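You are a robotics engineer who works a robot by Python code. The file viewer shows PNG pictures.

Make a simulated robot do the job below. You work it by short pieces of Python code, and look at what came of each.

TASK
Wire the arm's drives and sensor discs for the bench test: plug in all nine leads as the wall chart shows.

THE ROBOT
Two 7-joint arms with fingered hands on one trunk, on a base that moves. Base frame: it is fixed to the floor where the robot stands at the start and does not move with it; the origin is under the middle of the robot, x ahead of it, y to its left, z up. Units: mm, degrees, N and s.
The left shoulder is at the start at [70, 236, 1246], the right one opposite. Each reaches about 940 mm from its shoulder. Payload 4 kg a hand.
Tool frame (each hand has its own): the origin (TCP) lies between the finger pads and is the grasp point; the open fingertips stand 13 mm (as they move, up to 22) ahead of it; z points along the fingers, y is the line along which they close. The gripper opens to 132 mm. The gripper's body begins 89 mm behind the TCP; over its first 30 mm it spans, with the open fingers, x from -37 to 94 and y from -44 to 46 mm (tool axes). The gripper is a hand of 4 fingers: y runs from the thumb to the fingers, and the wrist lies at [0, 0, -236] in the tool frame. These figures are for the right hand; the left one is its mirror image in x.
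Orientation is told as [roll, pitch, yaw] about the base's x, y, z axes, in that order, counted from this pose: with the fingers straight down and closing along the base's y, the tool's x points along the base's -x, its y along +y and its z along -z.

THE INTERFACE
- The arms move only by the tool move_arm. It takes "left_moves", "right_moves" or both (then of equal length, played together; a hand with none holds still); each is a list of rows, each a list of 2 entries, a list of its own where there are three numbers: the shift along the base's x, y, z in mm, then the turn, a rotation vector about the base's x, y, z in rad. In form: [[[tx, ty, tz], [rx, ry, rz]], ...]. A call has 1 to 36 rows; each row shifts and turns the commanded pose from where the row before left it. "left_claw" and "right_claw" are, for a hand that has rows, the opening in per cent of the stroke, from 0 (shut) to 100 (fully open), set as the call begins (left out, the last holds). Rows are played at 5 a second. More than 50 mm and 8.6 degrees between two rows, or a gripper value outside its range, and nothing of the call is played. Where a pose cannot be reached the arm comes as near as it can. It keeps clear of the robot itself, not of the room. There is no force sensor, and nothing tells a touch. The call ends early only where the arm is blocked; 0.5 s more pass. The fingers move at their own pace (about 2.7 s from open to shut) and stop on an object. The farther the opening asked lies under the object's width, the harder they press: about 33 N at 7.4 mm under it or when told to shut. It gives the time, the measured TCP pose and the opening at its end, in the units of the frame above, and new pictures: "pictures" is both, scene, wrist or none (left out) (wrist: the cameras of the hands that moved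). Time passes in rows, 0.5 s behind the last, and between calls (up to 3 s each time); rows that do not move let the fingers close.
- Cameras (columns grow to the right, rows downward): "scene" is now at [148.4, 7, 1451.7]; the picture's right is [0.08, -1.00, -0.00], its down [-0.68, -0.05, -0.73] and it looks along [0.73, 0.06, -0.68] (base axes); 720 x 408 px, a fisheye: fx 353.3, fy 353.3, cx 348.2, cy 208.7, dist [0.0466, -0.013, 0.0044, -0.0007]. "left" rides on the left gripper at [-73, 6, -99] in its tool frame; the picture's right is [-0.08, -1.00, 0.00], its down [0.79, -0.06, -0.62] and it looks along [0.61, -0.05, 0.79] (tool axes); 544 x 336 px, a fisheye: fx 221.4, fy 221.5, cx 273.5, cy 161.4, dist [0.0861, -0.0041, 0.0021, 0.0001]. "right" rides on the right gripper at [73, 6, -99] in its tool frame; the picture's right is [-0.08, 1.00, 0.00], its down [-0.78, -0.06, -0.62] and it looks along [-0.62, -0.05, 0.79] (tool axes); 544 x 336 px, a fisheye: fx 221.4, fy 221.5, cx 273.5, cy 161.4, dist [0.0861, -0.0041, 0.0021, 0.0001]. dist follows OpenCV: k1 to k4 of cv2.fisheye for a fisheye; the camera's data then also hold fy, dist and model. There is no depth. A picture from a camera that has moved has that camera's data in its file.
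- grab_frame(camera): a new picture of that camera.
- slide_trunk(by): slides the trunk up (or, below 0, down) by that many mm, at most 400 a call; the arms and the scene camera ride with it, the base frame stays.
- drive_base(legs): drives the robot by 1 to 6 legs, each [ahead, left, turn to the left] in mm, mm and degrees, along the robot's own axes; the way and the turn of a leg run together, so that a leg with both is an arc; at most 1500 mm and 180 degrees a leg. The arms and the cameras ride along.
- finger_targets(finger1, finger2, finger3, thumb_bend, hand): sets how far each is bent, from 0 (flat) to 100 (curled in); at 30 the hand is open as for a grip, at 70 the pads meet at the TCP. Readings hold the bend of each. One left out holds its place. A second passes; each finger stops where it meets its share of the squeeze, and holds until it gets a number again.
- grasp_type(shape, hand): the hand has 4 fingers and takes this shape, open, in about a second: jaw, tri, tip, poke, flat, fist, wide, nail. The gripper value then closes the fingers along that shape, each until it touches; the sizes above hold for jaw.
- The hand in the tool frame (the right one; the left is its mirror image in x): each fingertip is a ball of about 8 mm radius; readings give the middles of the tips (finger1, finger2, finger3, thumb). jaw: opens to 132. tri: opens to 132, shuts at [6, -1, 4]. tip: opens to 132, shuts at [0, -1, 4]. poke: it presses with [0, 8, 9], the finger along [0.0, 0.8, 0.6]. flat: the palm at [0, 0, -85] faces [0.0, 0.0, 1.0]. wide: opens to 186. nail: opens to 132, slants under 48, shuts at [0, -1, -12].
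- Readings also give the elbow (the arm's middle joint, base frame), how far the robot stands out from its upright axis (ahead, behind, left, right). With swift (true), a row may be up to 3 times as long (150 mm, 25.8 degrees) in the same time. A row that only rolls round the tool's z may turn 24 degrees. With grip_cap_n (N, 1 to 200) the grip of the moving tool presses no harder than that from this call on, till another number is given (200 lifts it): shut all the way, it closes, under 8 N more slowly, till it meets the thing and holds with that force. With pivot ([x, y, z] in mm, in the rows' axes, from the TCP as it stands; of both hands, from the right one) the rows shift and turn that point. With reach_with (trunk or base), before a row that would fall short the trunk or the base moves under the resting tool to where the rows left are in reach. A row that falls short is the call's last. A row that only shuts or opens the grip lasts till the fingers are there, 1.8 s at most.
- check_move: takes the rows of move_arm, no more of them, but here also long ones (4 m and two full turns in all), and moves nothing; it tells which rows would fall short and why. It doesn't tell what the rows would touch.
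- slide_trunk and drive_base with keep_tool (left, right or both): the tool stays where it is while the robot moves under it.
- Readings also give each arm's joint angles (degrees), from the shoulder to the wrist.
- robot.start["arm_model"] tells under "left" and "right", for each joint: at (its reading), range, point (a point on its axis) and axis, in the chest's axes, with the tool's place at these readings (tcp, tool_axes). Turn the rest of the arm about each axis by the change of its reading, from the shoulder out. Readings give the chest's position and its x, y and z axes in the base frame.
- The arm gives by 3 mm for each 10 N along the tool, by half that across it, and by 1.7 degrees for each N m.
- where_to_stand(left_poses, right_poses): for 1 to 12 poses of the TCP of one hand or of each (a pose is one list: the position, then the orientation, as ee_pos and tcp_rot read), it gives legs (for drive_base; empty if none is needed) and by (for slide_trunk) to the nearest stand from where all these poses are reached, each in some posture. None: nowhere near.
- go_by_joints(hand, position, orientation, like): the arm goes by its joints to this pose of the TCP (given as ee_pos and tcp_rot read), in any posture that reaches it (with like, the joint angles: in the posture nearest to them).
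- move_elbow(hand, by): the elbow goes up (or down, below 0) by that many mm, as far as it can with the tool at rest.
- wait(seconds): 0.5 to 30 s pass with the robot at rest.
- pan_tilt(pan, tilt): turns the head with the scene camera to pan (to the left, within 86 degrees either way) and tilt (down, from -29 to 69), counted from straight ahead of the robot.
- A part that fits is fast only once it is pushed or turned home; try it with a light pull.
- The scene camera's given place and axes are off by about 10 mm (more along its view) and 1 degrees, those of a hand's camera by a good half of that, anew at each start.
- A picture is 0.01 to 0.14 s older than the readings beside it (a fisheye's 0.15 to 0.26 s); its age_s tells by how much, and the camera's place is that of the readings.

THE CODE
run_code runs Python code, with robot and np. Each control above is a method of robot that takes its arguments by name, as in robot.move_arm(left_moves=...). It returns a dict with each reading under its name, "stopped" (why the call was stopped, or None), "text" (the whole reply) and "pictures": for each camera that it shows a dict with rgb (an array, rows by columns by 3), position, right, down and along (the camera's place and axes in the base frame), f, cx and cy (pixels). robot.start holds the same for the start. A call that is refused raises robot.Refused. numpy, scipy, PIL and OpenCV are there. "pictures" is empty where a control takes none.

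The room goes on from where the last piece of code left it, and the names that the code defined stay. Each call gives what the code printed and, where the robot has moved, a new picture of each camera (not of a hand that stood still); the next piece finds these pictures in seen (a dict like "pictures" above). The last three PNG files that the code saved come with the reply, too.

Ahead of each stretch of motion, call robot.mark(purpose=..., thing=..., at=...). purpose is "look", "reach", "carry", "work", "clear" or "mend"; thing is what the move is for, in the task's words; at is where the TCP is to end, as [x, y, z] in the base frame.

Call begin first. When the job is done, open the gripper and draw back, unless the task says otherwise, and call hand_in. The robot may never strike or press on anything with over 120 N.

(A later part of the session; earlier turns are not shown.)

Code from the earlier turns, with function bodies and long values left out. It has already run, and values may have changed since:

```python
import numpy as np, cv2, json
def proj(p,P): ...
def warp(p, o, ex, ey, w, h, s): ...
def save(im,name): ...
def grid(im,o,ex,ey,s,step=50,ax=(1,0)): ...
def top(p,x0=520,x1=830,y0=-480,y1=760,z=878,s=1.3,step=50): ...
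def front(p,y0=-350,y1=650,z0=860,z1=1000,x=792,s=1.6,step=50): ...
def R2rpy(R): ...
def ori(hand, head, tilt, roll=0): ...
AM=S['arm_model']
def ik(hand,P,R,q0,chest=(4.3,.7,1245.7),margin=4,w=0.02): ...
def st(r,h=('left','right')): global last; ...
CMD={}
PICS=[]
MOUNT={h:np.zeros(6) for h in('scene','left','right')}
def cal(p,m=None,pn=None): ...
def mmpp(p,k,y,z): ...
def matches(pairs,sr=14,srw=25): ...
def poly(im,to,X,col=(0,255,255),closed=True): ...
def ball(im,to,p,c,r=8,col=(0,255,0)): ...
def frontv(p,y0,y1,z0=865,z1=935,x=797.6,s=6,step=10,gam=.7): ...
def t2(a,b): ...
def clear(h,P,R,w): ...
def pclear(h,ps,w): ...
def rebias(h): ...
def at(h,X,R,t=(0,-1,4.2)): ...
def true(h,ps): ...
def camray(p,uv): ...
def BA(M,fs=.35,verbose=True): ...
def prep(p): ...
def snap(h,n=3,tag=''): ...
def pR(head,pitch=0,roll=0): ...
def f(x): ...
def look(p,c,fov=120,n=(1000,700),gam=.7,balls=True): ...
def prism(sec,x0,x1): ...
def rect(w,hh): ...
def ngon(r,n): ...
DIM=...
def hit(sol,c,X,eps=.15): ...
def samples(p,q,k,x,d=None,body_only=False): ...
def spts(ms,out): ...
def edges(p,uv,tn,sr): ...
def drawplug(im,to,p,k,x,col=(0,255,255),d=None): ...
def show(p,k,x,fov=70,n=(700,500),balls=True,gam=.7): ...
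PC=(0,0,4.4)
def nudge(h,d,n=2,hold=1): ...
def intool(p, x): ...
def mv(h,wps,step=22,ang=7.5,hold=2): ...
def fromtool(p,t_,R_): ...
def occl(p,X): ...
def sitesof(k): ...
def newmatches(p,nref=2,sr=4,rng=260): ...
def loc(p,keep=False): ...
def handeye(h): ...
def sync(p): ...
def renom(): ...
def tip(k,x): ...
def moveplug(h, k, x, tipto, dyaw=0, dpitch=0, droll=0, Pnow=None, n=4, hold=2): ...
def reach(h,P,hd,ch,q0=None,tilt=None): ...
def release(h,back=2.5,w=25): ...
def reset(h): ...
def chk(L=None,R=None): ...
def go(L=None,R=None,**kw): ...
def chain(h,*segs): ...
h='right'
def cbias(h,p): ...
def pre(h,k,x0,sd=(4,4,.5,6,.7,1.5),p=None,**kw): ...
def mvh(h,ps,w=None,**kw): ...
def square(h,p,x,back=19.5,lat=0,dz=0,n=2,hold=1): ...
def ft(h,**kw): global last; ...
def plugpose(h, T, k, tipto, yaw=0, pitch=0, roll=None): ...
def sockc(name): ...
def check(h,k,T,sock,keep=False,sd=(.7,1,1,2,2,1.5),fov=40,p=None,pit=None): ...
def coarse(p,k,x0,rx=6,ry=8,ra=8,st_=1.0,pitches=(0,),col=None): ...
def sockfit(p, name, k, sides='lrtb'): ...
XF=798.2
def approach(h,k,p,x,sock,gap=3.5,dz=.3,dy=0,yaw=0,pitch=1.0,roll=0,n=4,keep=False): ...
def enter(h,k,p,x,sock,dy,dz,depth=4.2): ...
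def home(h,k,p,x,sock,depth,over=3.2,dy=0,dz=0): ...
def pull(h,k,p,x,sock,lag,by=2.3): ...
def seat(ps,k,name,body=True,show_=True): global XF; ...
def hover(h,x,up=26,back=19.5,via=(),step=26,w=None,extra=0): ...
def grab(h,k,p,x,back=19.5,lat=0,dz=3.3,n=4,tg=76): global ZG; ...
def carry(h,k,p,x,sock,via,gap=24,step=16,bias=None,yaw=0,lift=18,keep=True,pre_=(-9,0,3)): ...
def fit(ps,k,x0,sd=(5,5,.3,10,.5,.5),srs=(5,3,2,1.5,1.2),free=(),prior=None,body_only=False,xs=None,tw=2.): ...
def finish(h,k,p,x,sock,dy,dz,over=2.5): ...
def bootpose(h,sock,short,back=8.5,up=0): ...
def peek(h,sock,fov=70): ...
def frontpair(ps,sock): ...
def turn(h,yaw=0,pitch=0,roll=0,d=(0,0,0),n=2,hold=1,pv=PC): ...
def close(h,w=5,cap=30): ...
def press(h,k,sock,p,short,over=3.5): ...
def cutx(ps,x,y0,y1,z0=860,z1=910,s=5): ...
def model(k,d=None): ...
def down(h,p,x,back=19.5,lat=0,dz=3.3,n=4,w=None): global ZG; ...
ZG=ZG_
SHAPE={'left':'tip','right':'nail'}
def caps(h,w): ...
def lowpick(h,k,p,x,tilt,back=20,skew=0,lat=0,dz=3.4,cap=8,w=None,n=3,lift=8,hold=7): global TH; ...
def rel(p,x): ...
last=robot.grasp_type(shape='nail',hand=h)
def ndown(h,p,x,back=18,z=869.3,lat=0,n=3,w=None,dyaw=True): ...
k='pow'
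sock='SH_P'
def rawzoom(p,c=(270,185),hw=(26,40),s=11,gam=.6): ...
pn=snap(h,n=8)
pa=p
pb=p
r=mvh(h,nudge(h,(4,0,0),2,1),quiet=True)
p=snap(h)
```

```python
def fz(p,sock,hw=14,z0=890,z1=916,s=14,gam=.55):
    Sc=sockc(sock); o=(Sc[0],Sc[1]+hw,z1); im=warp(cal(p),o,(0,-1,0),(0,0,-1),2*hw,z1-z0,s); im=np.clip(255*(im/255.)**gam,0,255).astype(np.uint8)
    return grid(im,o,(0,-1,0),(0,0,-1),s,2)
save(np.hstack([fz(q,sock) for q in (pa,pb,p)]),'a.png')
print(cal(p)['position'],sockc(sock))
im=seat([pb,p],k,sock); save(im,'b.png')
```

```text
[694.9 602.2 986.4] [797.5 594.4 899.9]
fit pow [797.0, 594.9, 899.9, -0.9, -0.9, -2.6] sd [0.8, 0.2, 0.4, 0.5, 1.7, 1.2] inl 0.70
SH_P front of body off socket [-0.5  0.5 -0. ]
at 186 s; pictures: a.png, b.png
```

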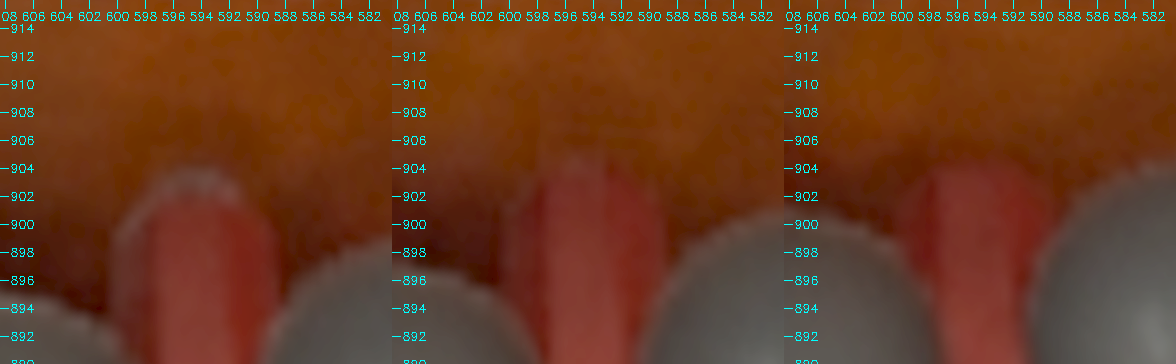

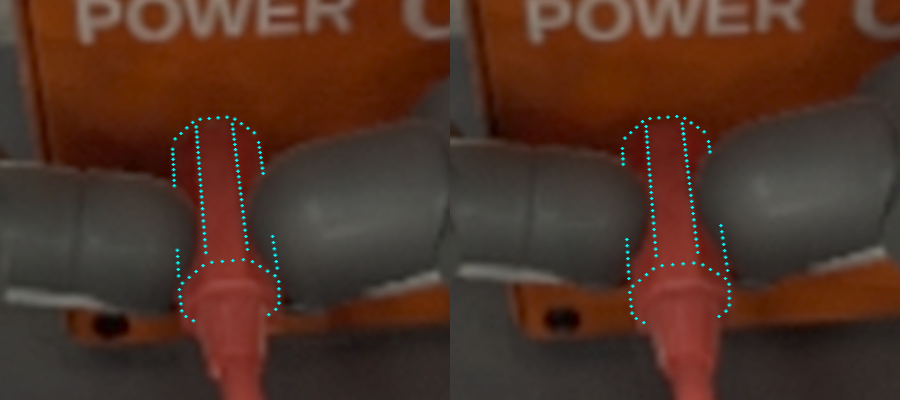

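```python
pc=p
r=mvh(h,[CMD[h]]+nudge(h,(3,0,0),2,0),w=0,grip_cap_n=33,quiet=True); print(r[h+'_bend'],r[h+'_fingertips'],r['chest position'])
pd=snap(h); loc(pd); sync(pd); print(pd['P0'],pd['P'],CMD[h][0])
lag=CMD[h][0][0]+.5-pd['P'][0]; print('lag',lag)
r=mvh(h,nudge(h,(-lag-4.5,0,0),3,1),quiet=True); print(r[h+'_bend'],r['chest position'])
p=snap(h); loc(p); sync(p); print(p['P0'],p['P'],CMD[h][0])
save(np.hstack([rawzoom(q,hw=(20,40)) for q in (pc,pd,p)]),'a.png')
save(np.hstack([fz(q,sock) for q in (pc,pd,p)]),'b.png')
```

```text
[14.0, 75.0, 17.0, 90.0] [[23.0, 90.4, -2.6], [0.2, 9.6, -11.6], [-23.2, 87.9, -1.9], [0.6, -13.0, -13.6]] [200.5, 456.4, 1244.9]
loc 109 n 31 [0.32, 0.91, 0.09, -0.2, -0.02, -0.04] med 0.13
[787.3 597.2 890.6] [787.  595.5 891.1] [794.8 599.4 888.6]
lag 8.32397045893083
[26.0, 74.0, 26.0, 90.0] [205.5, 457.4, 1245.1]
loc 110 n 31 [-0.11, 0.92, -0.47, -0.13, 0.02, -0.03] med 0.14
[784.8 595.3 891.2] [786.5 595.1 891. ] [782.  599.4 888.6]
at 188 s; pictures: scene, right, a.png, b.png
```

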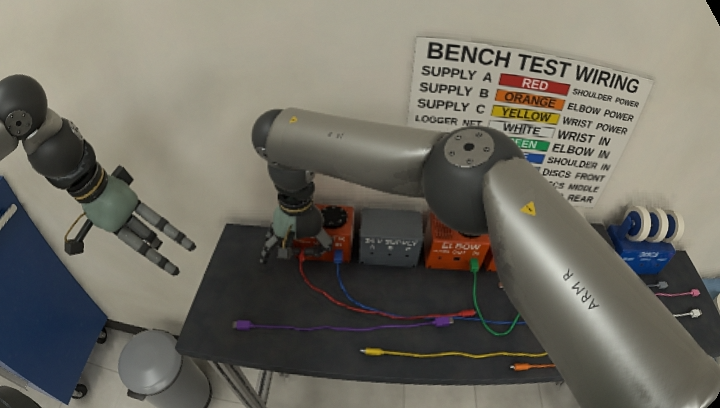

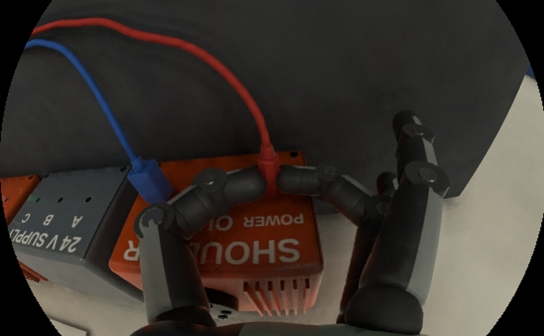

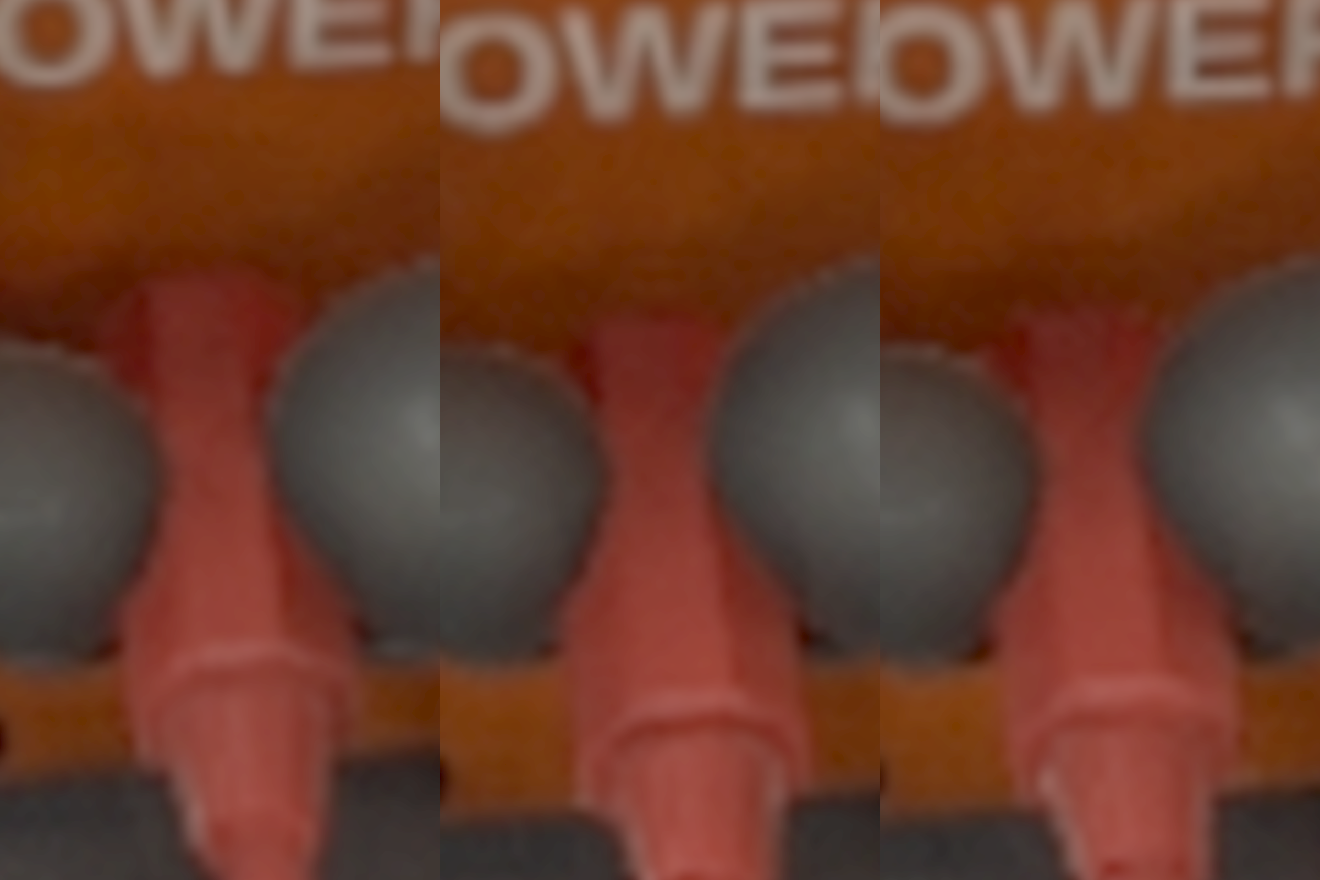

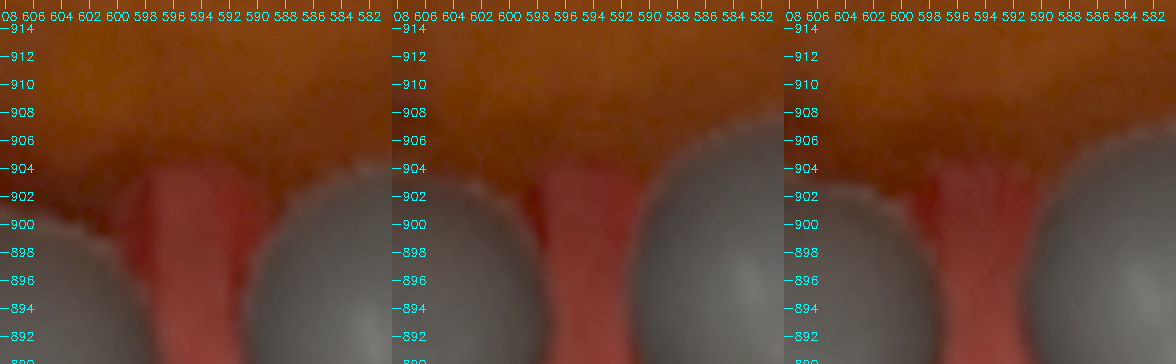

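```python
P_,R_=CMD[h]
robot.mark(purpose='clear',thing='red lead, left plug',at=[690,500,1010])
r=mvh(h,[(P_+[3.5,-1,2],R_)]*2,w=22,quiet=True); print(r[h+'_grip_width'],r[h+'_bend'])
ps=chain(h,([(P_+[-3,-1,26],R_)],12),([at(h,(725,560,965),ori(h,10,15),PC)],30)); ps+=[ps[-1]]
pclear(h,true(h,ps),22); mvh(h,ps)
p=snap(h); loc(p); sync(p)
save(np.vstack([seat([p],'pow','SH_P'),]),'a.png'); save(look(p,sockc('SH_O')+[-15,0,0],130,(1100,600),balls=False)[0],'b.png')
```

```text
8.4 [26.0, 73.0, 26.0, 90.0]
clear (box,table) {'thumb': (4.7, 40.1), 'finger': (6.4, 41.6), 'rear': (39.4, 42.1), 'front': (18.4, 45.1), 'cam': (92.1, 120.0), 'palm': (24.9, 122.1)}
t 190.3 stopped None base [201.8, 453.8, 0.2] chest [204.4, 456.6, 1245.7]
right [724.8, 560.8, 971.4] [0.3, -15.0, 9.9] w 23.5 q [108.8, -4.0, -106.7, 90.5, -70.0, 3.4, 85.0]
 err right [ 2.2 -4.5  1.7] [ 0.3  0.1 -0. ] None
loc 111 n 19 [0.57, 1.34, -1.52, -0.14, -0.01, -0.02] med 0.12
fit pow [794.6, 594.4, 899.8, 1.0, 0.5, -0.7] sd [1.1, 0.3, 0.4, 1.1, 1.9, 1.7] inl 0.76
SH_P front of body off socket [-2.9  0.  -0.1]
at 190 s; pictures: scene, right, a.png, b.png
```

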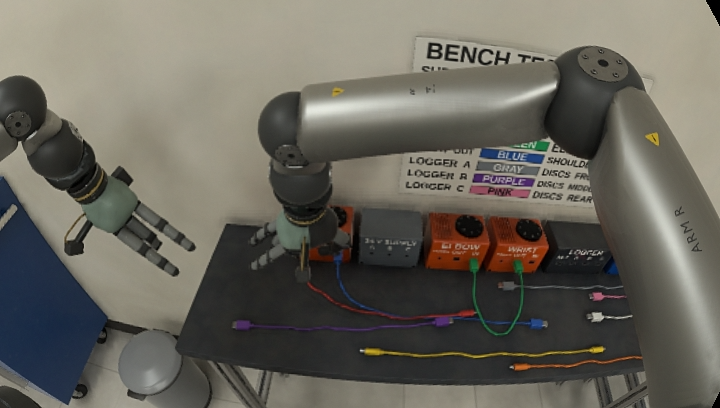

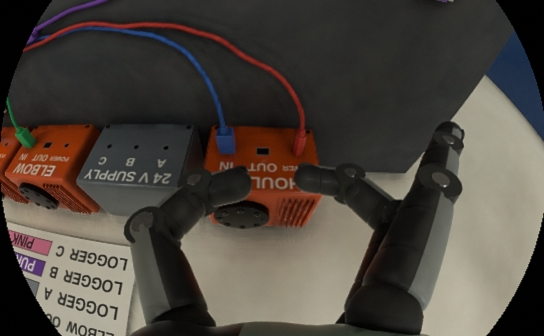

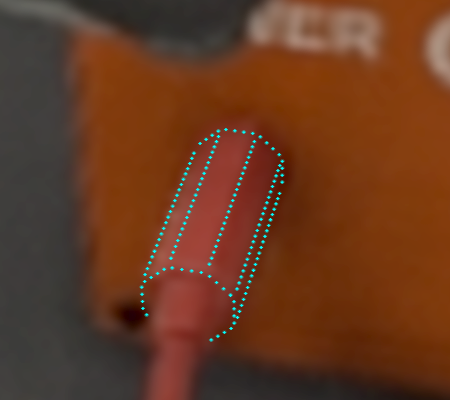

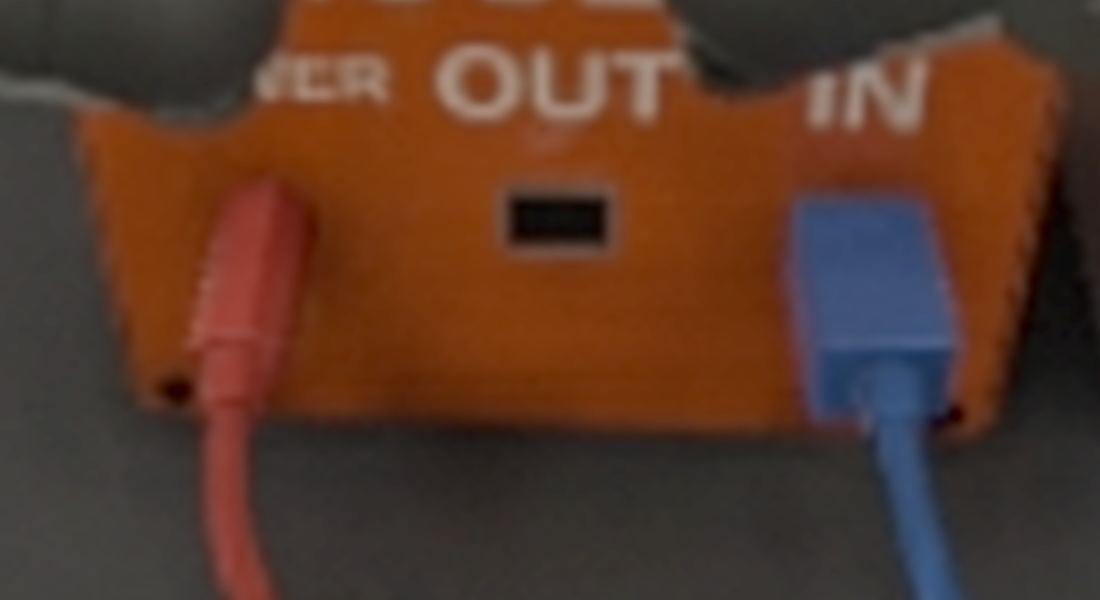

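```python
def seat2(ps,k,name,roll=0,fov=55,free=()):
    global XF
    sv=XF; XF=900; Sc=sockc(name)
    x=fit(ps,k,np.r_[Sc+[-.5,0,0],0,0,roll],sd=(4,.3,.3,3,2,12 if k=='pow' else 2),srs=(2,1.5,1.2,1),body_only=True,free=free)
    ims=[]
    for q in ps:
        im,to,bk=look(q,Sc+[-10,0,0],fov,(450,450),balls=False); o=samples(q,cal(q),k,x,body_only=True); X,_=spts(model(k),o); b=im.copy()
        for a in to(X@pR(*x[3:6]).T+x[:3]): cv2.circle(b,tuple(np.round(a*16).astype(int)),14,(0,255,255),-1,cv2.LINE_AA,4)
        ims.append(np.hstack([im,b]))
    XF=sv; print(name,'front of body off socket',x[:3]-Sc); return np.vstack(ims)
a=seat2([p],'pow','SH_P',roll=22,fov=45); b=seat2([p],'net','SH_I',fov=50)
save(np.vstack([a,b]),'a.png'); save(np.hstack([fz(p,'SH_P'),fz(p,'SH_O'),fz(p,'SH_I')]),'b.png'); print(cal(p)['position'])
```

```text
fit pow [794.6, 594.4, 899.9, 1.0, 0.4, -0.9] sd [0.9, 0.2, 0.3, 1.0, 1.6, 3.1] inl 0.81
SH_P front of body off socket [-3. -0. -0.]
fit net [796.4, 522.1, 900.0, 4.5, 2.2, 0.2] sd [0.5, 0.2, 0.3, 0.8, 1.2, 1.4] inl 0.96
SH_I front of body off socket [-0.9 -0.5  0.1]
[ 619.   550.3 1047.5]
at 190 s; pictures: a.png, b.png
```

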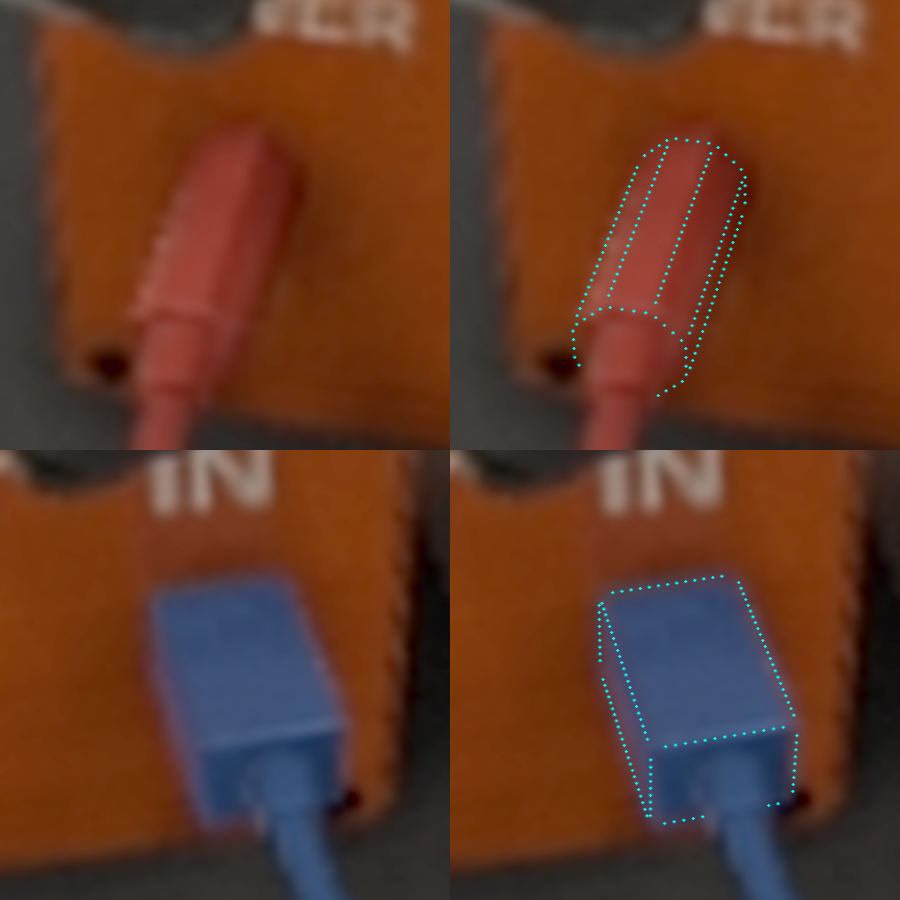

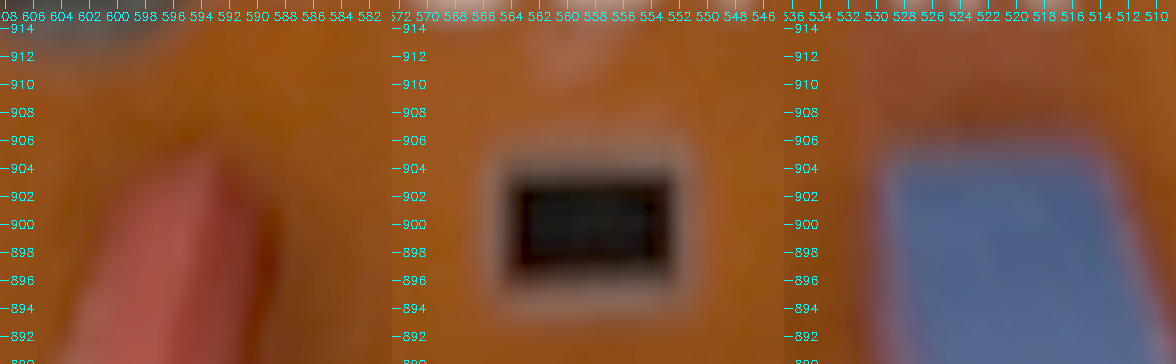

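```python
def bestviews(c,n=8,maxang=62):
    o=[]
    for q in PICS:
        if q['hand']=='scene': continue
        cq=cal(q); d=np.array(c)-cq['position']; D=np.linalg.norm(d); a=np.degrees(np.arccos(d@cq['along']/D)); uv=proj(cq,np.array([c],float))[0]
        if a<maxang and 10<uv[1]<326 and 15<uv[0]<530: o.append((round(D),q['id'],round(a),np.round(d).tolist()))
    return sorted(o)[:n]
for c in ((624,690,865),(668,310,865),(758,160,865)):
    o=bestviews(c,14,72); print(c,o)
ims=[]
for c in ((624,690,865),(668,310,865),(758,160,865)):
    o=bestviews(c,12,72)[::3]; ims.append(np.hstack([look(PICS[a[1]],c,75,(340,280),balls=False)[0] for a in o]))
save(np.vstack(ims),'a.png')
```

```text
(624, 690, 865) [(154, 88, 64, [-22.0, 122.0, -92.0]), (154, 89, 65, [-23.0, 122.0, -91.0]), (157, 98, 65, [-45.0, 119.0, -92.0]), (159, 92, 64, [-25.0, 128.0, -92.0]), (159, 97, 65, [-45.0, 119.0, -95.0]), (160, 90, 63, [-22.0, 121.0, -102.0]), (160, 93, 64, [-25.0, 128.0, -92.0]), (163, 91, 61, [-20.0, 121.0, -107.0]), (163, 94, 63, [-25.0, 128.0, -98.0]), (166, 99, 62, [-44.0, 120.0, -106.0]), (166, 100, 62, [-44.0, 120.0, -106.0]), (166, 101, 62, [-44.0, 119.0, -106.0]), (173, 95, 60, [-41.0, 122.0, -116.0]), (173, 96, 60, [-41.0, 122.0, -116.0])]
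(668, 310, 865) [(74, 13, 46, [-16.0, -51.0, -51.0]), (75, 14, 45, [-15.0, -52.0, -52.0]), (115, 15, 40, [-69.0, -77.0, -51.0]), (117, 16, 40, [-69.0, -79.0, -52.0]), (119, 17, 39, [-70.0, -81.0, -52.0]), (148, 80, 22, [-34.0, 111.0, -93.0]), (148, 81, 22, [-34.0, 111.0, -93.0]), (153, 74, 16, [-34.0, 134.0, -66.0]), (153, 75, 20, [-23.0, 140.0, -58.0]), (158, 82, 19, [-34.0, 110.0, -108.0]), (162, 76, 18, [-21.0, 153.0, -49.0]), (162, 77, 18, [-21.0, 153.0, -49.0]), (166, 78, 18, [-21.0, 153.0, -60.0]), (175, 79, 16, [-32.0, 131.0, -112.0])]
(758, 160, 865) [(82, 73, 57, [59.0, 29.0, -49.0]), (85, 77, 68, [69.0, 3.0, -49.0]), (124, 25, 24, [86.0, 20.0, -87.0]), (124, 26, 24, [87.0, 19.0, -86.0]), (125, 24, 24, [86.0, 21.0, -88.0]), (132, 22, 22, [95.0, 21.0, -89.0]), (132, 23, 22, [95.0, 21.0, -89.0]), (136, 21, 19, [102.0, 20.0, -88.0]), (149, 20, 16, [120.0, 21.0, -86.0]), (156, 18, 13, [129.0, 20.0, -84.0]), (158, 43, 36, [104.0, -84.0, -84.0]), (159, 44, 36, [105.0, -84.0, -84.0]), (159, 45, 36, [105.0, -84.0, -84.0]), (161, 69, 35, [107.0, -91.0, -78.0])]
at 190 s; pictures: a.png
```

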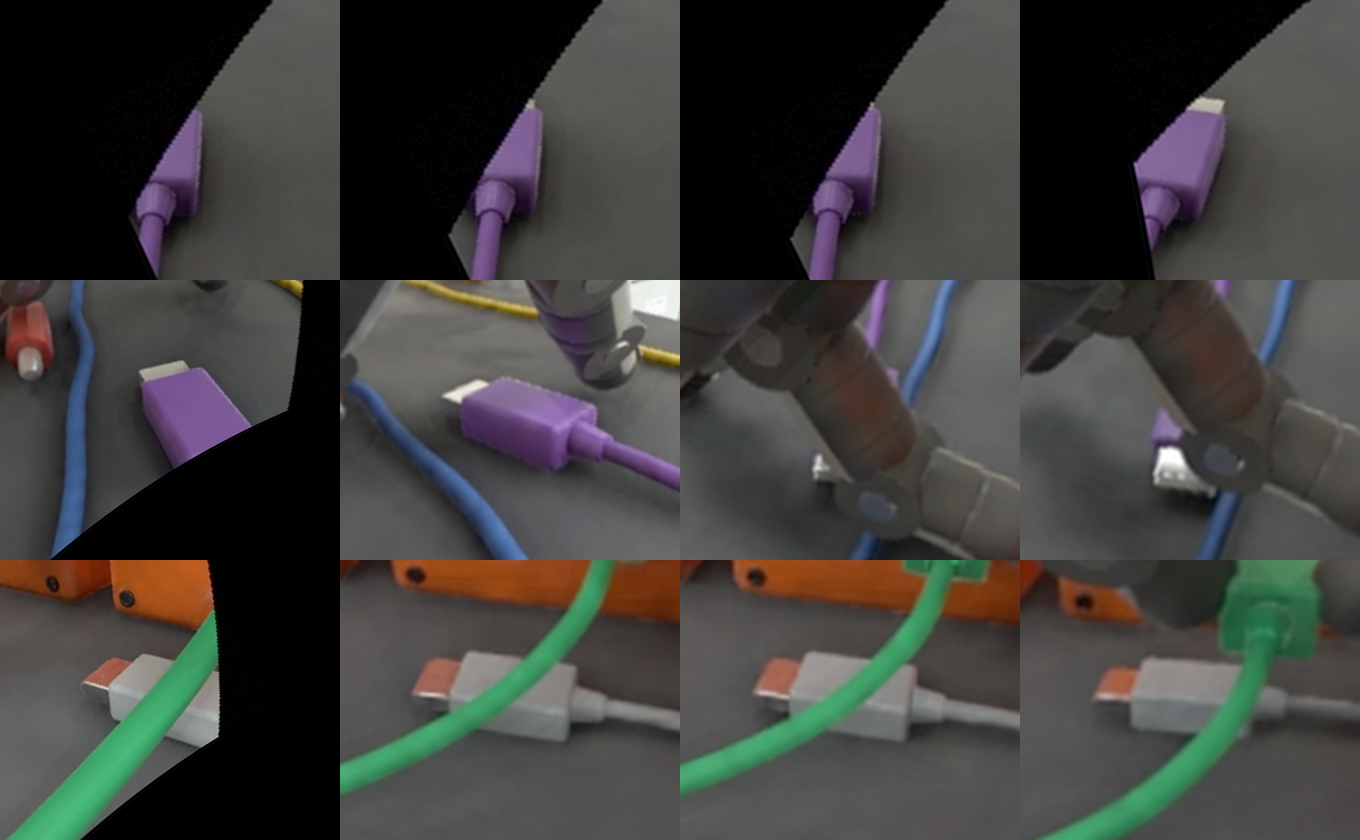

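```python
DIM['usb']={'L':25.2,'W':15.8,'H':11.2,'tl':9,'tw':12,'th':4.5}
ps=[PICS[i] for i in (15,16,17)]
x0=np.array([668,300,866.2,-90,0,0.])
xs=coarse(ps[1],'usb',x0,rx=10,ry=8,ra=8); print(xs)
xa=fit(ps+[PICS[14]],'usb',xs,sd=(5,5,.4,10,.5,.5),srs=(3,2,1.5,1.2),free=('L','W','H','tl','tw','th'))
def showd(p,k,x,d,fov=55,n=(440,400)):
    im,to,bk=look(p,x[:3]+pR(*x[3:6])@[-7,0,0],fov,n,balls=False); drawplug(im,to,p,k,x[:6],d=d); return im
d=dict(zip(('L','W','H','tl','tw','th'),xa[6:]))
A=np.hstack([showd(q,'usb',xa,d) for q in (PICS[14],PICS[15],PICS[17])])
ps=[PICS[i] for i in (18,21,25,69)]
x0=np.array([758,172,866.2,90,0,0.]); xs=coarse(ps[2],'usb',x0,rx=10,ry=8,ra=8); print(xs)
xb=fit(ps+[PICS[73]],'usb',xs,sd=(5,5,.4,10,.5,.5),srs=(3,2,1.5,1.2),free=('L','W','H','tl','tw','th'))
d=dict(zip(('L','W','H','tl','tw','th'),xb[6:]))
Bm=np.hstack([showd(q,'usb',xb,d) for q in (PICS[25],PICS[69],PICS[73])])
save(np.vstack([A,Bm]),'a.png')
```

```text
[669.6 303.2 866.2 -82.    0.    0. ]
fit usb [668.4, 301.0, 865.2, -82.9, -0.5, 0.3, 25.9, 14.3, 9.6, 8.7, 12.3, 4.0] sd [0.3, 0.3, 0.2, 0.5, 0.3, 0.3, 0.2, 0.2, 0.1, 0.1, 0.2, 0.1] inl 0.64
[757.5 172.  866.2  90.    0.    0. ]
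fit usb [760.4, 172.5, 864.3, 90.1, -0.4, -0.5, 25.7, 15.9, 8.4, 8.6, 12.9, 3.6] sd [0.1, 0.1, 0.1, 0.3, 0.3, 0.4, 0.1, 0.2, 0.1, 0.1, 0.1, 0.1] inl 0.74
at 190 s; pictures: a.png
```

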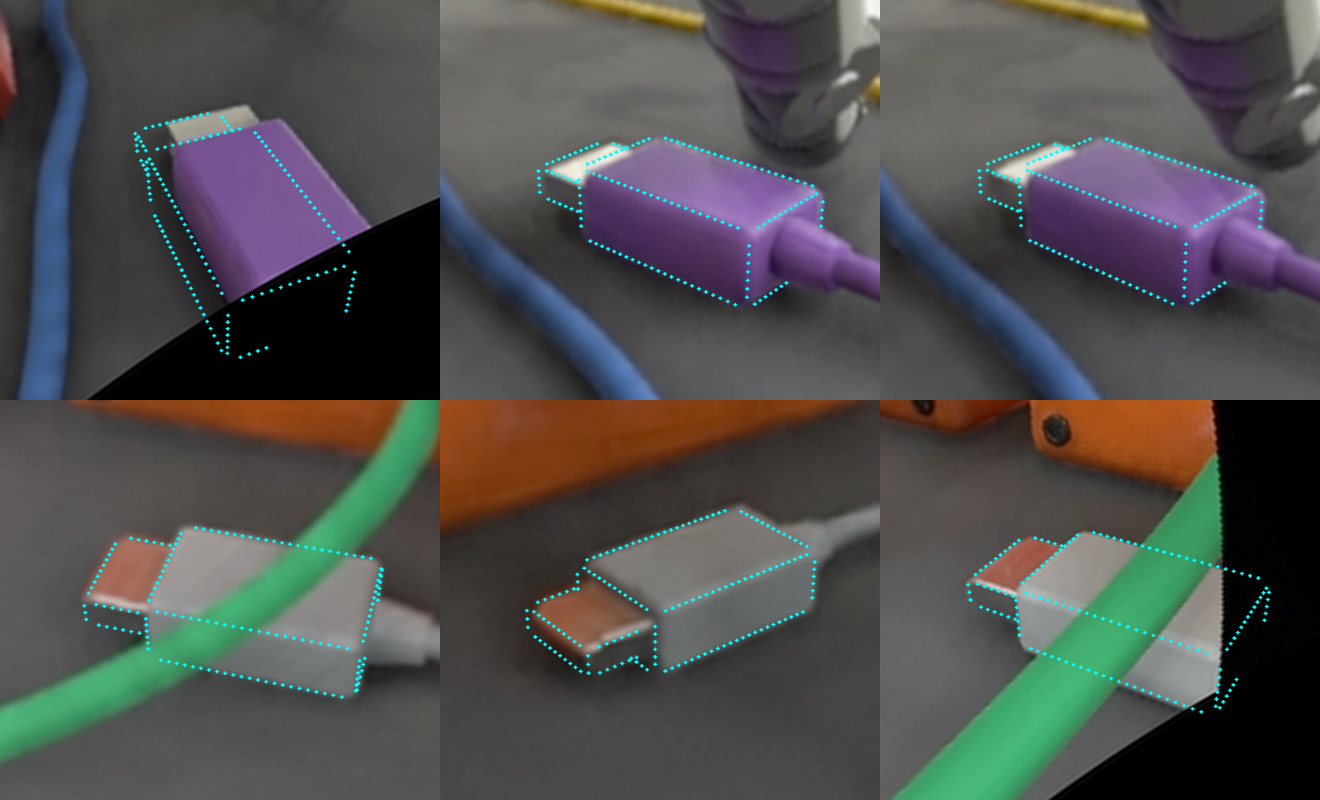

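```python
DIM['usb']={'L':25.8,'W':15.7,'H':8.9,'tl':8.7,'tw':12.3,'th':4.2}
rg=np.array(AM['right']['range']); print(AM['left']['range'])
def feas(h,X,hd,yb,tilt=33,roll=0,xb=201.8,zc=1245.7,t=PC,q0=None):
    R=ori(h,hd,tilt,roll); P=np.array(X,float)-R@np.array(t,float); best=None
    for q0_ in ([q0] if q0 is not None else [np.array([102,25,-120,100,-55,0,j]) for j in (60.-hd*(1 if h=='right' else -1),)]):
        q,e=ik(h,P,R,np.array(q0_,float),(xb+2.7,yb+3,zc),margin=2)
        if best is None or e<best[1]: best=(q,e)
    return best[0].round().astype(int).tolist(),round(float(best[1]),1)
for yb in (-40,-100,-160,-220):
    print('base y',yb)
    for nm,X,hd in (('pinkR',(731,-413,871),-90),('grayR',(725,-290,871),-90),('whiteR',(668,-366,871),-90),('purpleR',(668,320,871),-85),('pinkL',(731,-69,871),90),('whiteL',(678,-47,871),90),('DI_F',(780,-271,905),0),('DI_M',(780,-211,905),0),('DI_R',(780,-151,905),0),('LO_C',(780,-70,905),0),('LO_N',(780,38,905),0),('WR_I',(780,107,905),0)):
        print('  %-8s'%nm,'L',feas('left',X,hd,yb),'R',feas('right',X,hd,yb))
```

```text
[[-66.0, 170.0], [-23.0, 147.0], [-147.0, 147.0], [2.0, 144.0], [-84.0, 84.0], [-115.0, 115.0], [-172.0, 172.0]]
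base y -40
  pinkR    L ([78, -21, -97, 48, -46, 5, -21], 33.4) R ([106, 26, -138, 94, -78, -2, 154], 0.0)
  grayR    L ([85, -6, -104, 68, -43, 9, -13], 0.0) R ([104, 10, -133, 91, -82, 6, 165], 0.0)
  whiteR   L ([83, -16, -103, 65, -44, 4, -7], 0.0) R ([107, 23, -136, 108, -81, -2, 169], 0.0)
  purpleR  L ([103, 75, -125, 99, -51, 29, -58], 0.0) R ([86, -21, -97, 66, -82, -7, 170], 238.9)
  pinkL    L ([100, -21, -128, 65, -82, 21, 169], 52.3) R ([91, 36, -112, 99, -39, 13, -25], 0.0)
  whiteL   L ([102, -21, -129, 70, -82, 25, 170], 39.4) R ([91, 37, -112, 109, -38, 5, -19], 0.0)
  DI_F     L ([69, -21, -74, 57, -79, -60, 62], 19.8) R ([107, 47, -126, 119, -50, -31, 64], 0.0)
  DI_M     L ([99, -21, -114, 71, -68, -17, 94], 0.0) R ([106, 36, -124, 118, -55, -31, 75], 0.0)
  DI_R     L ([101, -11, -115, 85, -68, -20, 97], 0.0) R ([105, 26, -121, 114, -59, -30, 85], 0.0)
  LO_C     L ([102, 1, -116, 98, -66, -24, 97], 0.0) R ([103, 12, -118, 107, -64, -27, 93], 0.0)
  LO_N     L ([104, 19, -120, 111, -62, -29, 90], 0.0) R ([101, -5, -115, 92, -67, -22, 97], 0.0)
  WR_I     L ([105, 31, -123, 116, -57, -31, 80], 0.0) R ([100, -16, -115, 79, -68, -18, 96], 0.0)
base y -100
  pinkR    L ([84, -19, -107, 51, -43, 15, -13], 0.0) R ([105, 18, -135, 93, -80, 1, 159], 0.0)
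  grayR    L ([86, 4, -105, 79, -43, 7, -13], 0.0) R ([103, 1, -133, 86, -82, 11, 168], 0.0)
  whiteR   L ([84, -5, -103, 78, -44, 1, -7], 0.0) R ([105, 16, -133, 103, -82, 3, 170], 13.7)
  purpleR  L ([105, 76, -127, 90, -55, 35, -68], 0.0) R ([81, -21, -91, 65, -82, -15, 167], 279.0)
  pinkL    L ([101, -21, -134, 65, -82, 24, 167], 19.1) R ([90, 28, -109, 96, -40, 10, -20], 0.0)
  whiteL   L ([103, -21, -134, 72, -82, 27, 170], 20.4) R ([89, 29, -109, 106, -39, 3, -15], 0.0)
  DI_F     L ([99, -21, -114, 71, -68, -17, 94], 0.0) R ([106, 36, -124, 118, -55, -31, 75], 0.0)
  DI_M     L ([101, -11, -115, 85, -68, -20, 97], 0.0) R ([105, 26, -121, 114, -59, -30, 85], 0.0)
  DI_R     L ([102, -2, -116, 95, -67, -23, 97], 0.0) R ([104, 15, -119, 109, -63, -28, 92], 0.0)
  LO_C     L ([103, 11, -118, 106, -64, -27, 94], 0.0) R ([102, 2, -116, 99, -66, -25, 96], 0.0)
  LO_N     L ([105, 29, -122, 116, -58, -31, 82], 0.0) R ([100, -15, -115, 81, -68, -19, 96], 0.0)
  WR_I     L ([107, 42, -125, 118, -53, -31, 70], 0.0) R ([78, -21, -86, 58, -82, -46, 74], 1.0)
base y -160
  pinkR    L ([85, -7, -104, 66, -43, 10, -13], 0.0) R ([103, 10, -133, 90, -82, 5, 164], 0.0)
  grayR    L ([87, 14, -106, 88, -42, 7, -15], 0.0) R ([103, -8, -133, 79, -82, 17, 169], 0.0)
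  whiteR   L ([85, 4, -104, 89, -43, -1, -7], 0.0) R ([104, 7, -131, 97, -82, 10, 170], 25.7)
  purpleR  L ([107, 74, -133, 78, -58, 42, -78], 0.0) R ([78, -21, -89, 65, -78, -19, 165], 320.2)
  pinkL    L ([102, -16, -136, 70, -82, 23, 167], 0.0) R ([88, 20, -107, 91, -41, 8, -17], 0.0)
  whiteL   L ([103, -11, -133, 81, -82, 21, 170], 25.3) R ([88, 20, -107, 100, -40, 1, -11], 0.0)
  DI_F     L ([101, -11, -115, 85, -68, -20, 97], 0.0) R ([105, 26, -121, 114, -59, -30, 85], 0.0)
  DI_M     L ([102, -2, -116, 95, -67, -23, 97], 0.0) R ([104, 15, -119, 109, -63, -28, 92], 0.0)
  DI_R     L ([103, 8, -117, 104, -65, -26, 95], 0.0) R ([103, 6, -117, 102, -65, -26, 96], 0.0)
  LO_C     L ([104, 21, -120, 112, -61, -29, 88], 0.0) R ([101, -7, -115, 90, -68, -21, 97], 0.0)
  LO_N     L ([106, 40, -125, 118, -53, -31, 72], 0.0) R ([87, -21, -100, 63, -77, -31, 83], 0.1)
  WR_I     L ([108, 53, -127, 119, -48, -30, 58], 0.0) R ([45, -21, -61, 68, -9, -90, -18], 20.7)
base y -220
  pinkR    L ([86, 4, -105, 77, -43, 8, -14], 0.0) R ([103, 1, -133, 85, -82, 11, 166], 0.0)
  grayR    L ([88, 22, -108, 94, -40, 8, -17], 0.0) R ([102, -19, -136, 69, -82, 24, 168], 0.0)
  whiteR   L ([87, 14, -106, 98, -41, -1, -8], 0.0) R ([104, -4, -132, 88, -82, 17, 170], 31.5)
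  purpleR  L ([109, 69, -145, 65, -55, 54, -84], 0.0) R ([75, -21, -87, 65, -73, -23, 161], 361.8)
  pinkL    L ([103, -6, -133, 79, -82, 16, 167], 0.0) R ([87, 11, -106, 84, -42, 8, -15], 0.0)
  whiteL   L ([104, -1, -132, 90, -82, 14, 170], 24.0) R ([86, 10, -105, 93, -42, 0, -9], 0.0)
  DI_F     L ([102, -2, -116, 95, -67, -23, 97], 0.0) R ([104, 15, -119, 109, -63, -28, 92], 0.0)
  DI_M     L ([103, 8, -117, 104, -65, -26, 95], 0.0) R ([103, 6, -117, 102, -65, -26, 96], 0.0)
  DI_R     L ([104, 17, -119, 110, -62, -29, 90], 0.0) R ([102, -4, -115, 93, -67, -23, 97], 0.0)
  LO_C     L ([105, 31, -123, 116, -57, -31, 80], 0.0) R ([100, -17, -115, 78, -68, -18, 96], 0.0)
  LO_N     L ([108, 51, -127, 119, -49, -30, 60], 0.0) R ([45, -21, -61, 68, -8, -90, -19], 14.3)
  WR_I     L ([109, 63, -128, 117, -45, -27, 46], 0.0) R ([46, -21, -65, 67, -14, -84, -8], 63.9)
at 190 s; pictures: none, as the robot has not moved
```

```python
robot.mark(purpose='reach',thing='white lead, left plug',at=[725,87,971])
r=robot.grasp_type(shape='tip',hand='right'); SHAPE['right']='tip'; last=r
r=robot.drive_base(legs=[[0,-474,0]]); st(r)
r=robot.wait(seconds=0.5); st(r)
reset('left'); reset('right')
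sc=snap('scene'); save(top(cal(sc) if False else sc,y0=-520,y1=420,z=868,s=1.5),'a.png'); print(MOUNT.keys())
```

```text
t 194.5 stopped None base [202.2, -25.3, -0.2] chest [203.8, -21.9, 1248.2]
left [662.4, 357.9, 1041.4] [0.0, 15.1, 159.8] w 27.1 q [131.5, 78.4, -116.5, 123.1, -83.7, 8.1, 24.5]
right [724.3, 83.0, 971.3] [0.3, -15.0, 9.8] w 132.0 q [108.9, -3.9, -106.7, 90.6, -70.1, 3.5, 85.1]
t 195.0 stopped None base [202.2, -25.3, -0.2] chest [203.5, -21.2, 1245.9]
left [661.8, 359.0, 1041.6] [0.0, 15.1, 159.9] w 27.1 q [131.5, 78.4, -116.5, 123.1, -83.7, 8.1, 24.4]
right [724.1, 82.1, 971.6] [0.3, -15.0, 9.9] w 132.0 q [108.9, -3.9, -106.7, 90.5, -70.1, 3.5, 85.0]
dict_keys(['scene', 'left', 'right'])
at 195 s; pictures: scene, right, left, a.png
```

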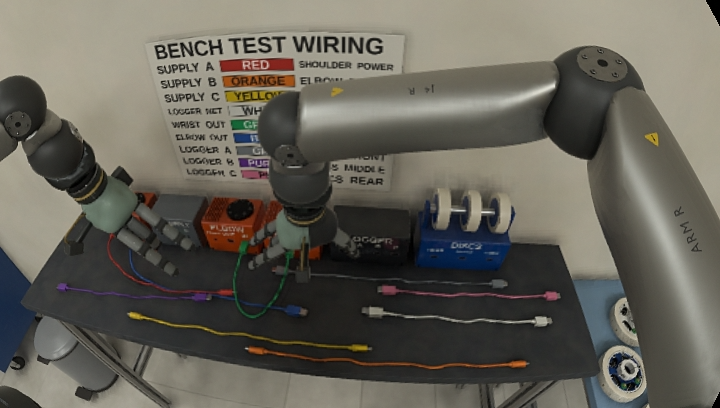

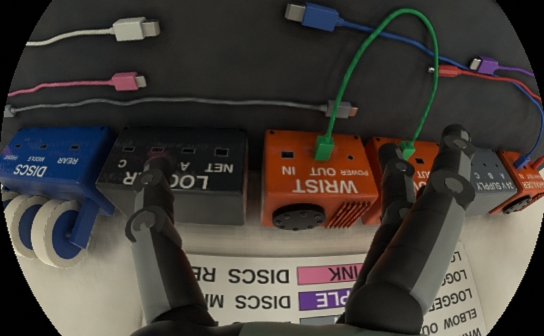

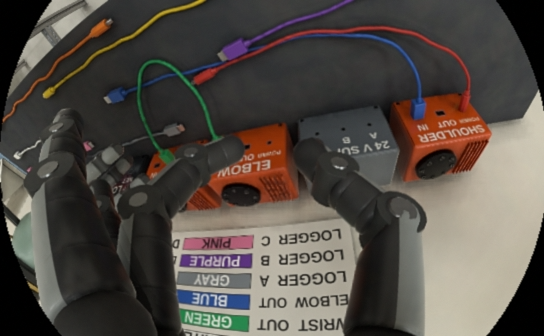

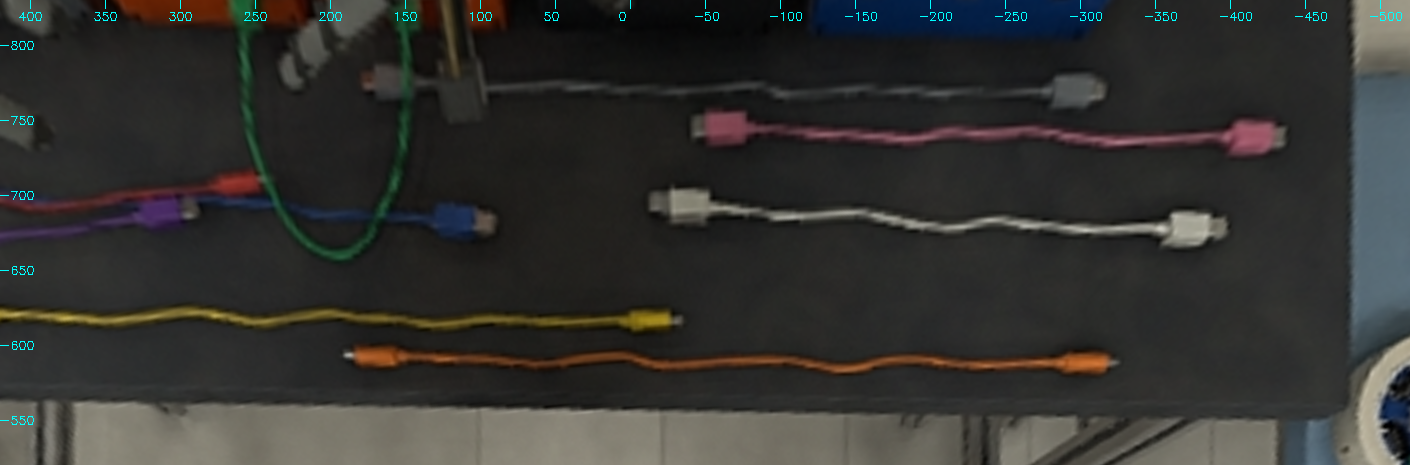

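```python
pl=snap('left'); loc(pl,keep=True); sync(pl); pr=snap('right'); loc(pr,keep=True); sync(pr)
def topv(p,x0,x1,y0,y1,z=865,s=2.4,gam=.7,step=20):
    o=(x1,y1,z); im=warp(cal(p),o,(0,-1,0),(-1,0,0),y1-y0,x1-x0,s); im=np.clip(255*(im/255.)**gam,0,255).astype(np.uint8); return grid(im,o,(0,-1,0),(-1,0,0),s,step)
save(topv(pl,560,810,60,640,s=2.4),'a.png'); save(topv(pr,600,810,-200,380,s=2.4),'b.png')
save(front(cal(pr),-320,200,860,990,XF,2.7,20),'c.png')
```

```text
loc 113 n 8 [1.32, 0.24, 0.18, -0.02, 0.23, -0.1] med 0.1
loc 114 n 52 [0.25, -0.09, -1.04, 0.03, 0.01, -0.1] med 0.17
at 195 s; pictures: a.png, b.png, c.png
```

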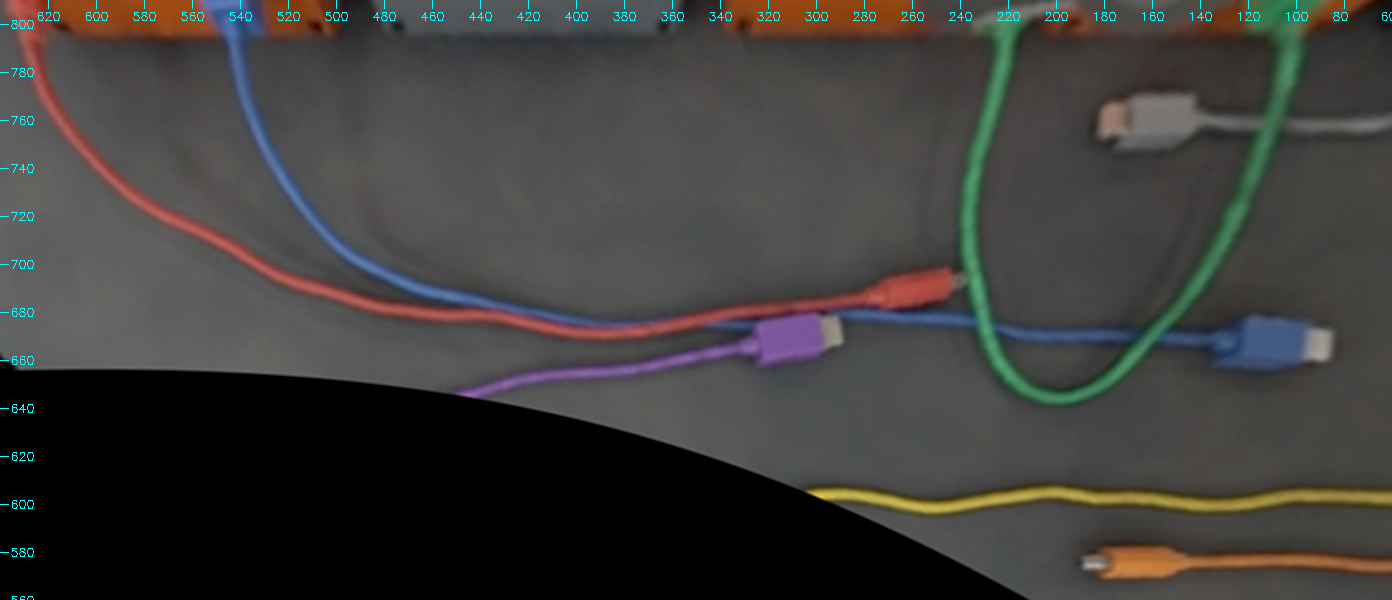

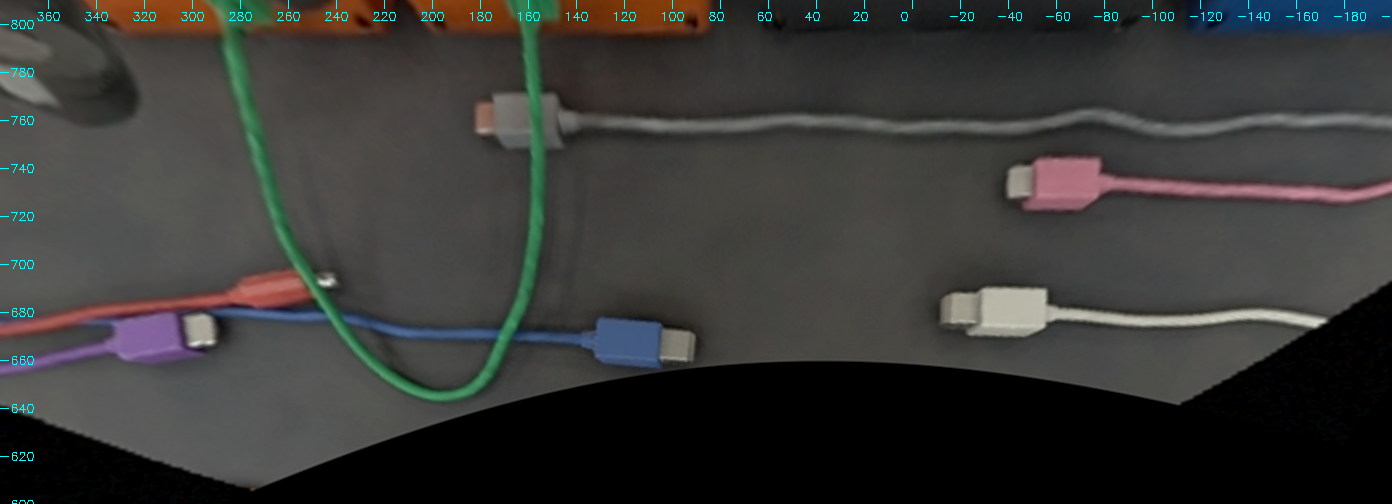

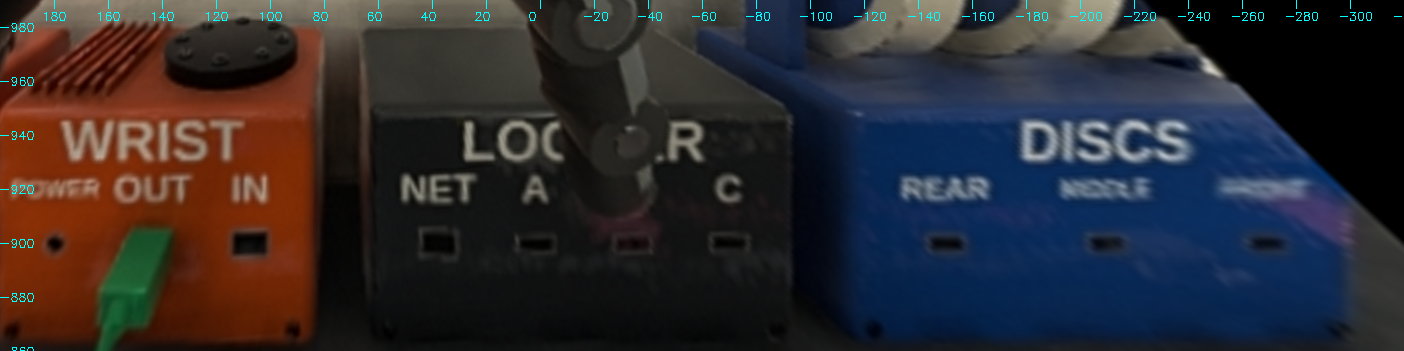

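```python
h='right'; k='net'; THING='white lead, left plug'; TH=33
x=fit([pr],k,coarse(pr,k,[681,-28,866.4,88,0,0],rx=6,ry=6),sd=(5,5,.3,8,.5,.5),srs=(2,1.5,1.2)); save(show(pr,k,x,70,(600,400),False),'b.png')
for n_,k_ in (('WR_I','net'),('LO_N','net'),('LO_A','usb'),('LO_C','usb'),('DI_R','usb')): sockfit(pr,n_,k_)
print(ZG)
r=hover(h,x,via=[at(h,(690,10,945),ori(h,55,28),PC)],w=26,extra=2)
p,x=pre(h,k,x); cbias(h,p)
```

```text
fit net [679.5, -25.3, 866.5, 88.3, 0.0, -0.2] sd [0.1, 0.2, 0.3, 0.3, 0.4, 0.4] inl 0.84
WR_I edges l 6.15 r -6.25 t 3.55 b -4.15 -> y 107.45 z 899.60
LO_N edges l 5.15 r -6.35 t 3.05 b -3.65 -> y 37.40 z 899.60
LO_A edges l 5.45 r -6.35 t 0.95 b -2.75 -> y 1.55 z 899.00
LO_C edges l 5.25 r -6.35 t 1.95 b -1.95 -> y -70.55 z 899.90
DI_R edges l 5.75 r -5.55 t 1.35 b -2.05 -> y -150.90 z 899.55
870.3
clear (box,table) {'thumb': (58.7, 26.4), 'finger': (76.7, 27.5), 'rear': (126.8, 29.0), 'front': (88.4, 54.1), 'cam': (98.1, 67.3), 'palm': (76.2, 114.2)}
t 198.5 stopped None base [202.2, -25.3, -0.2] chest [204.8, -22.4, 1247.6]
right [678.7, -49.1, 900.4] [0.1, -33.2, 88.1] w 25.7 q [101.6, 37.7, -121.7, 113.4, -31.6, 7.4, -13.4]
 err right [-0.1  0.1  0.4] [ 0.2  0.1 -0.1] None
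loc 115 n 14 [1.17, 0.5, 0.97, -0.08, 0.03, -0.06] med 0.22
fit net [679.4, -26.9, 867.2, 88.1, 0.1, -1.5] sd [0.1, 0.8, 0.4, 0.3, 0.3, 0.9] inl 0.85
pinch in plug frame [-18.2  -0.3  29.9] plug ypr with hand upright [  0.  -33.2  -1.5]
hand [679.  -47.6 900.7] pinch [679.1 -45.2 897.1]
bias [0.2 1.6 0.7]
at 199 s; pictures: scene, right, b.png, a.png
```

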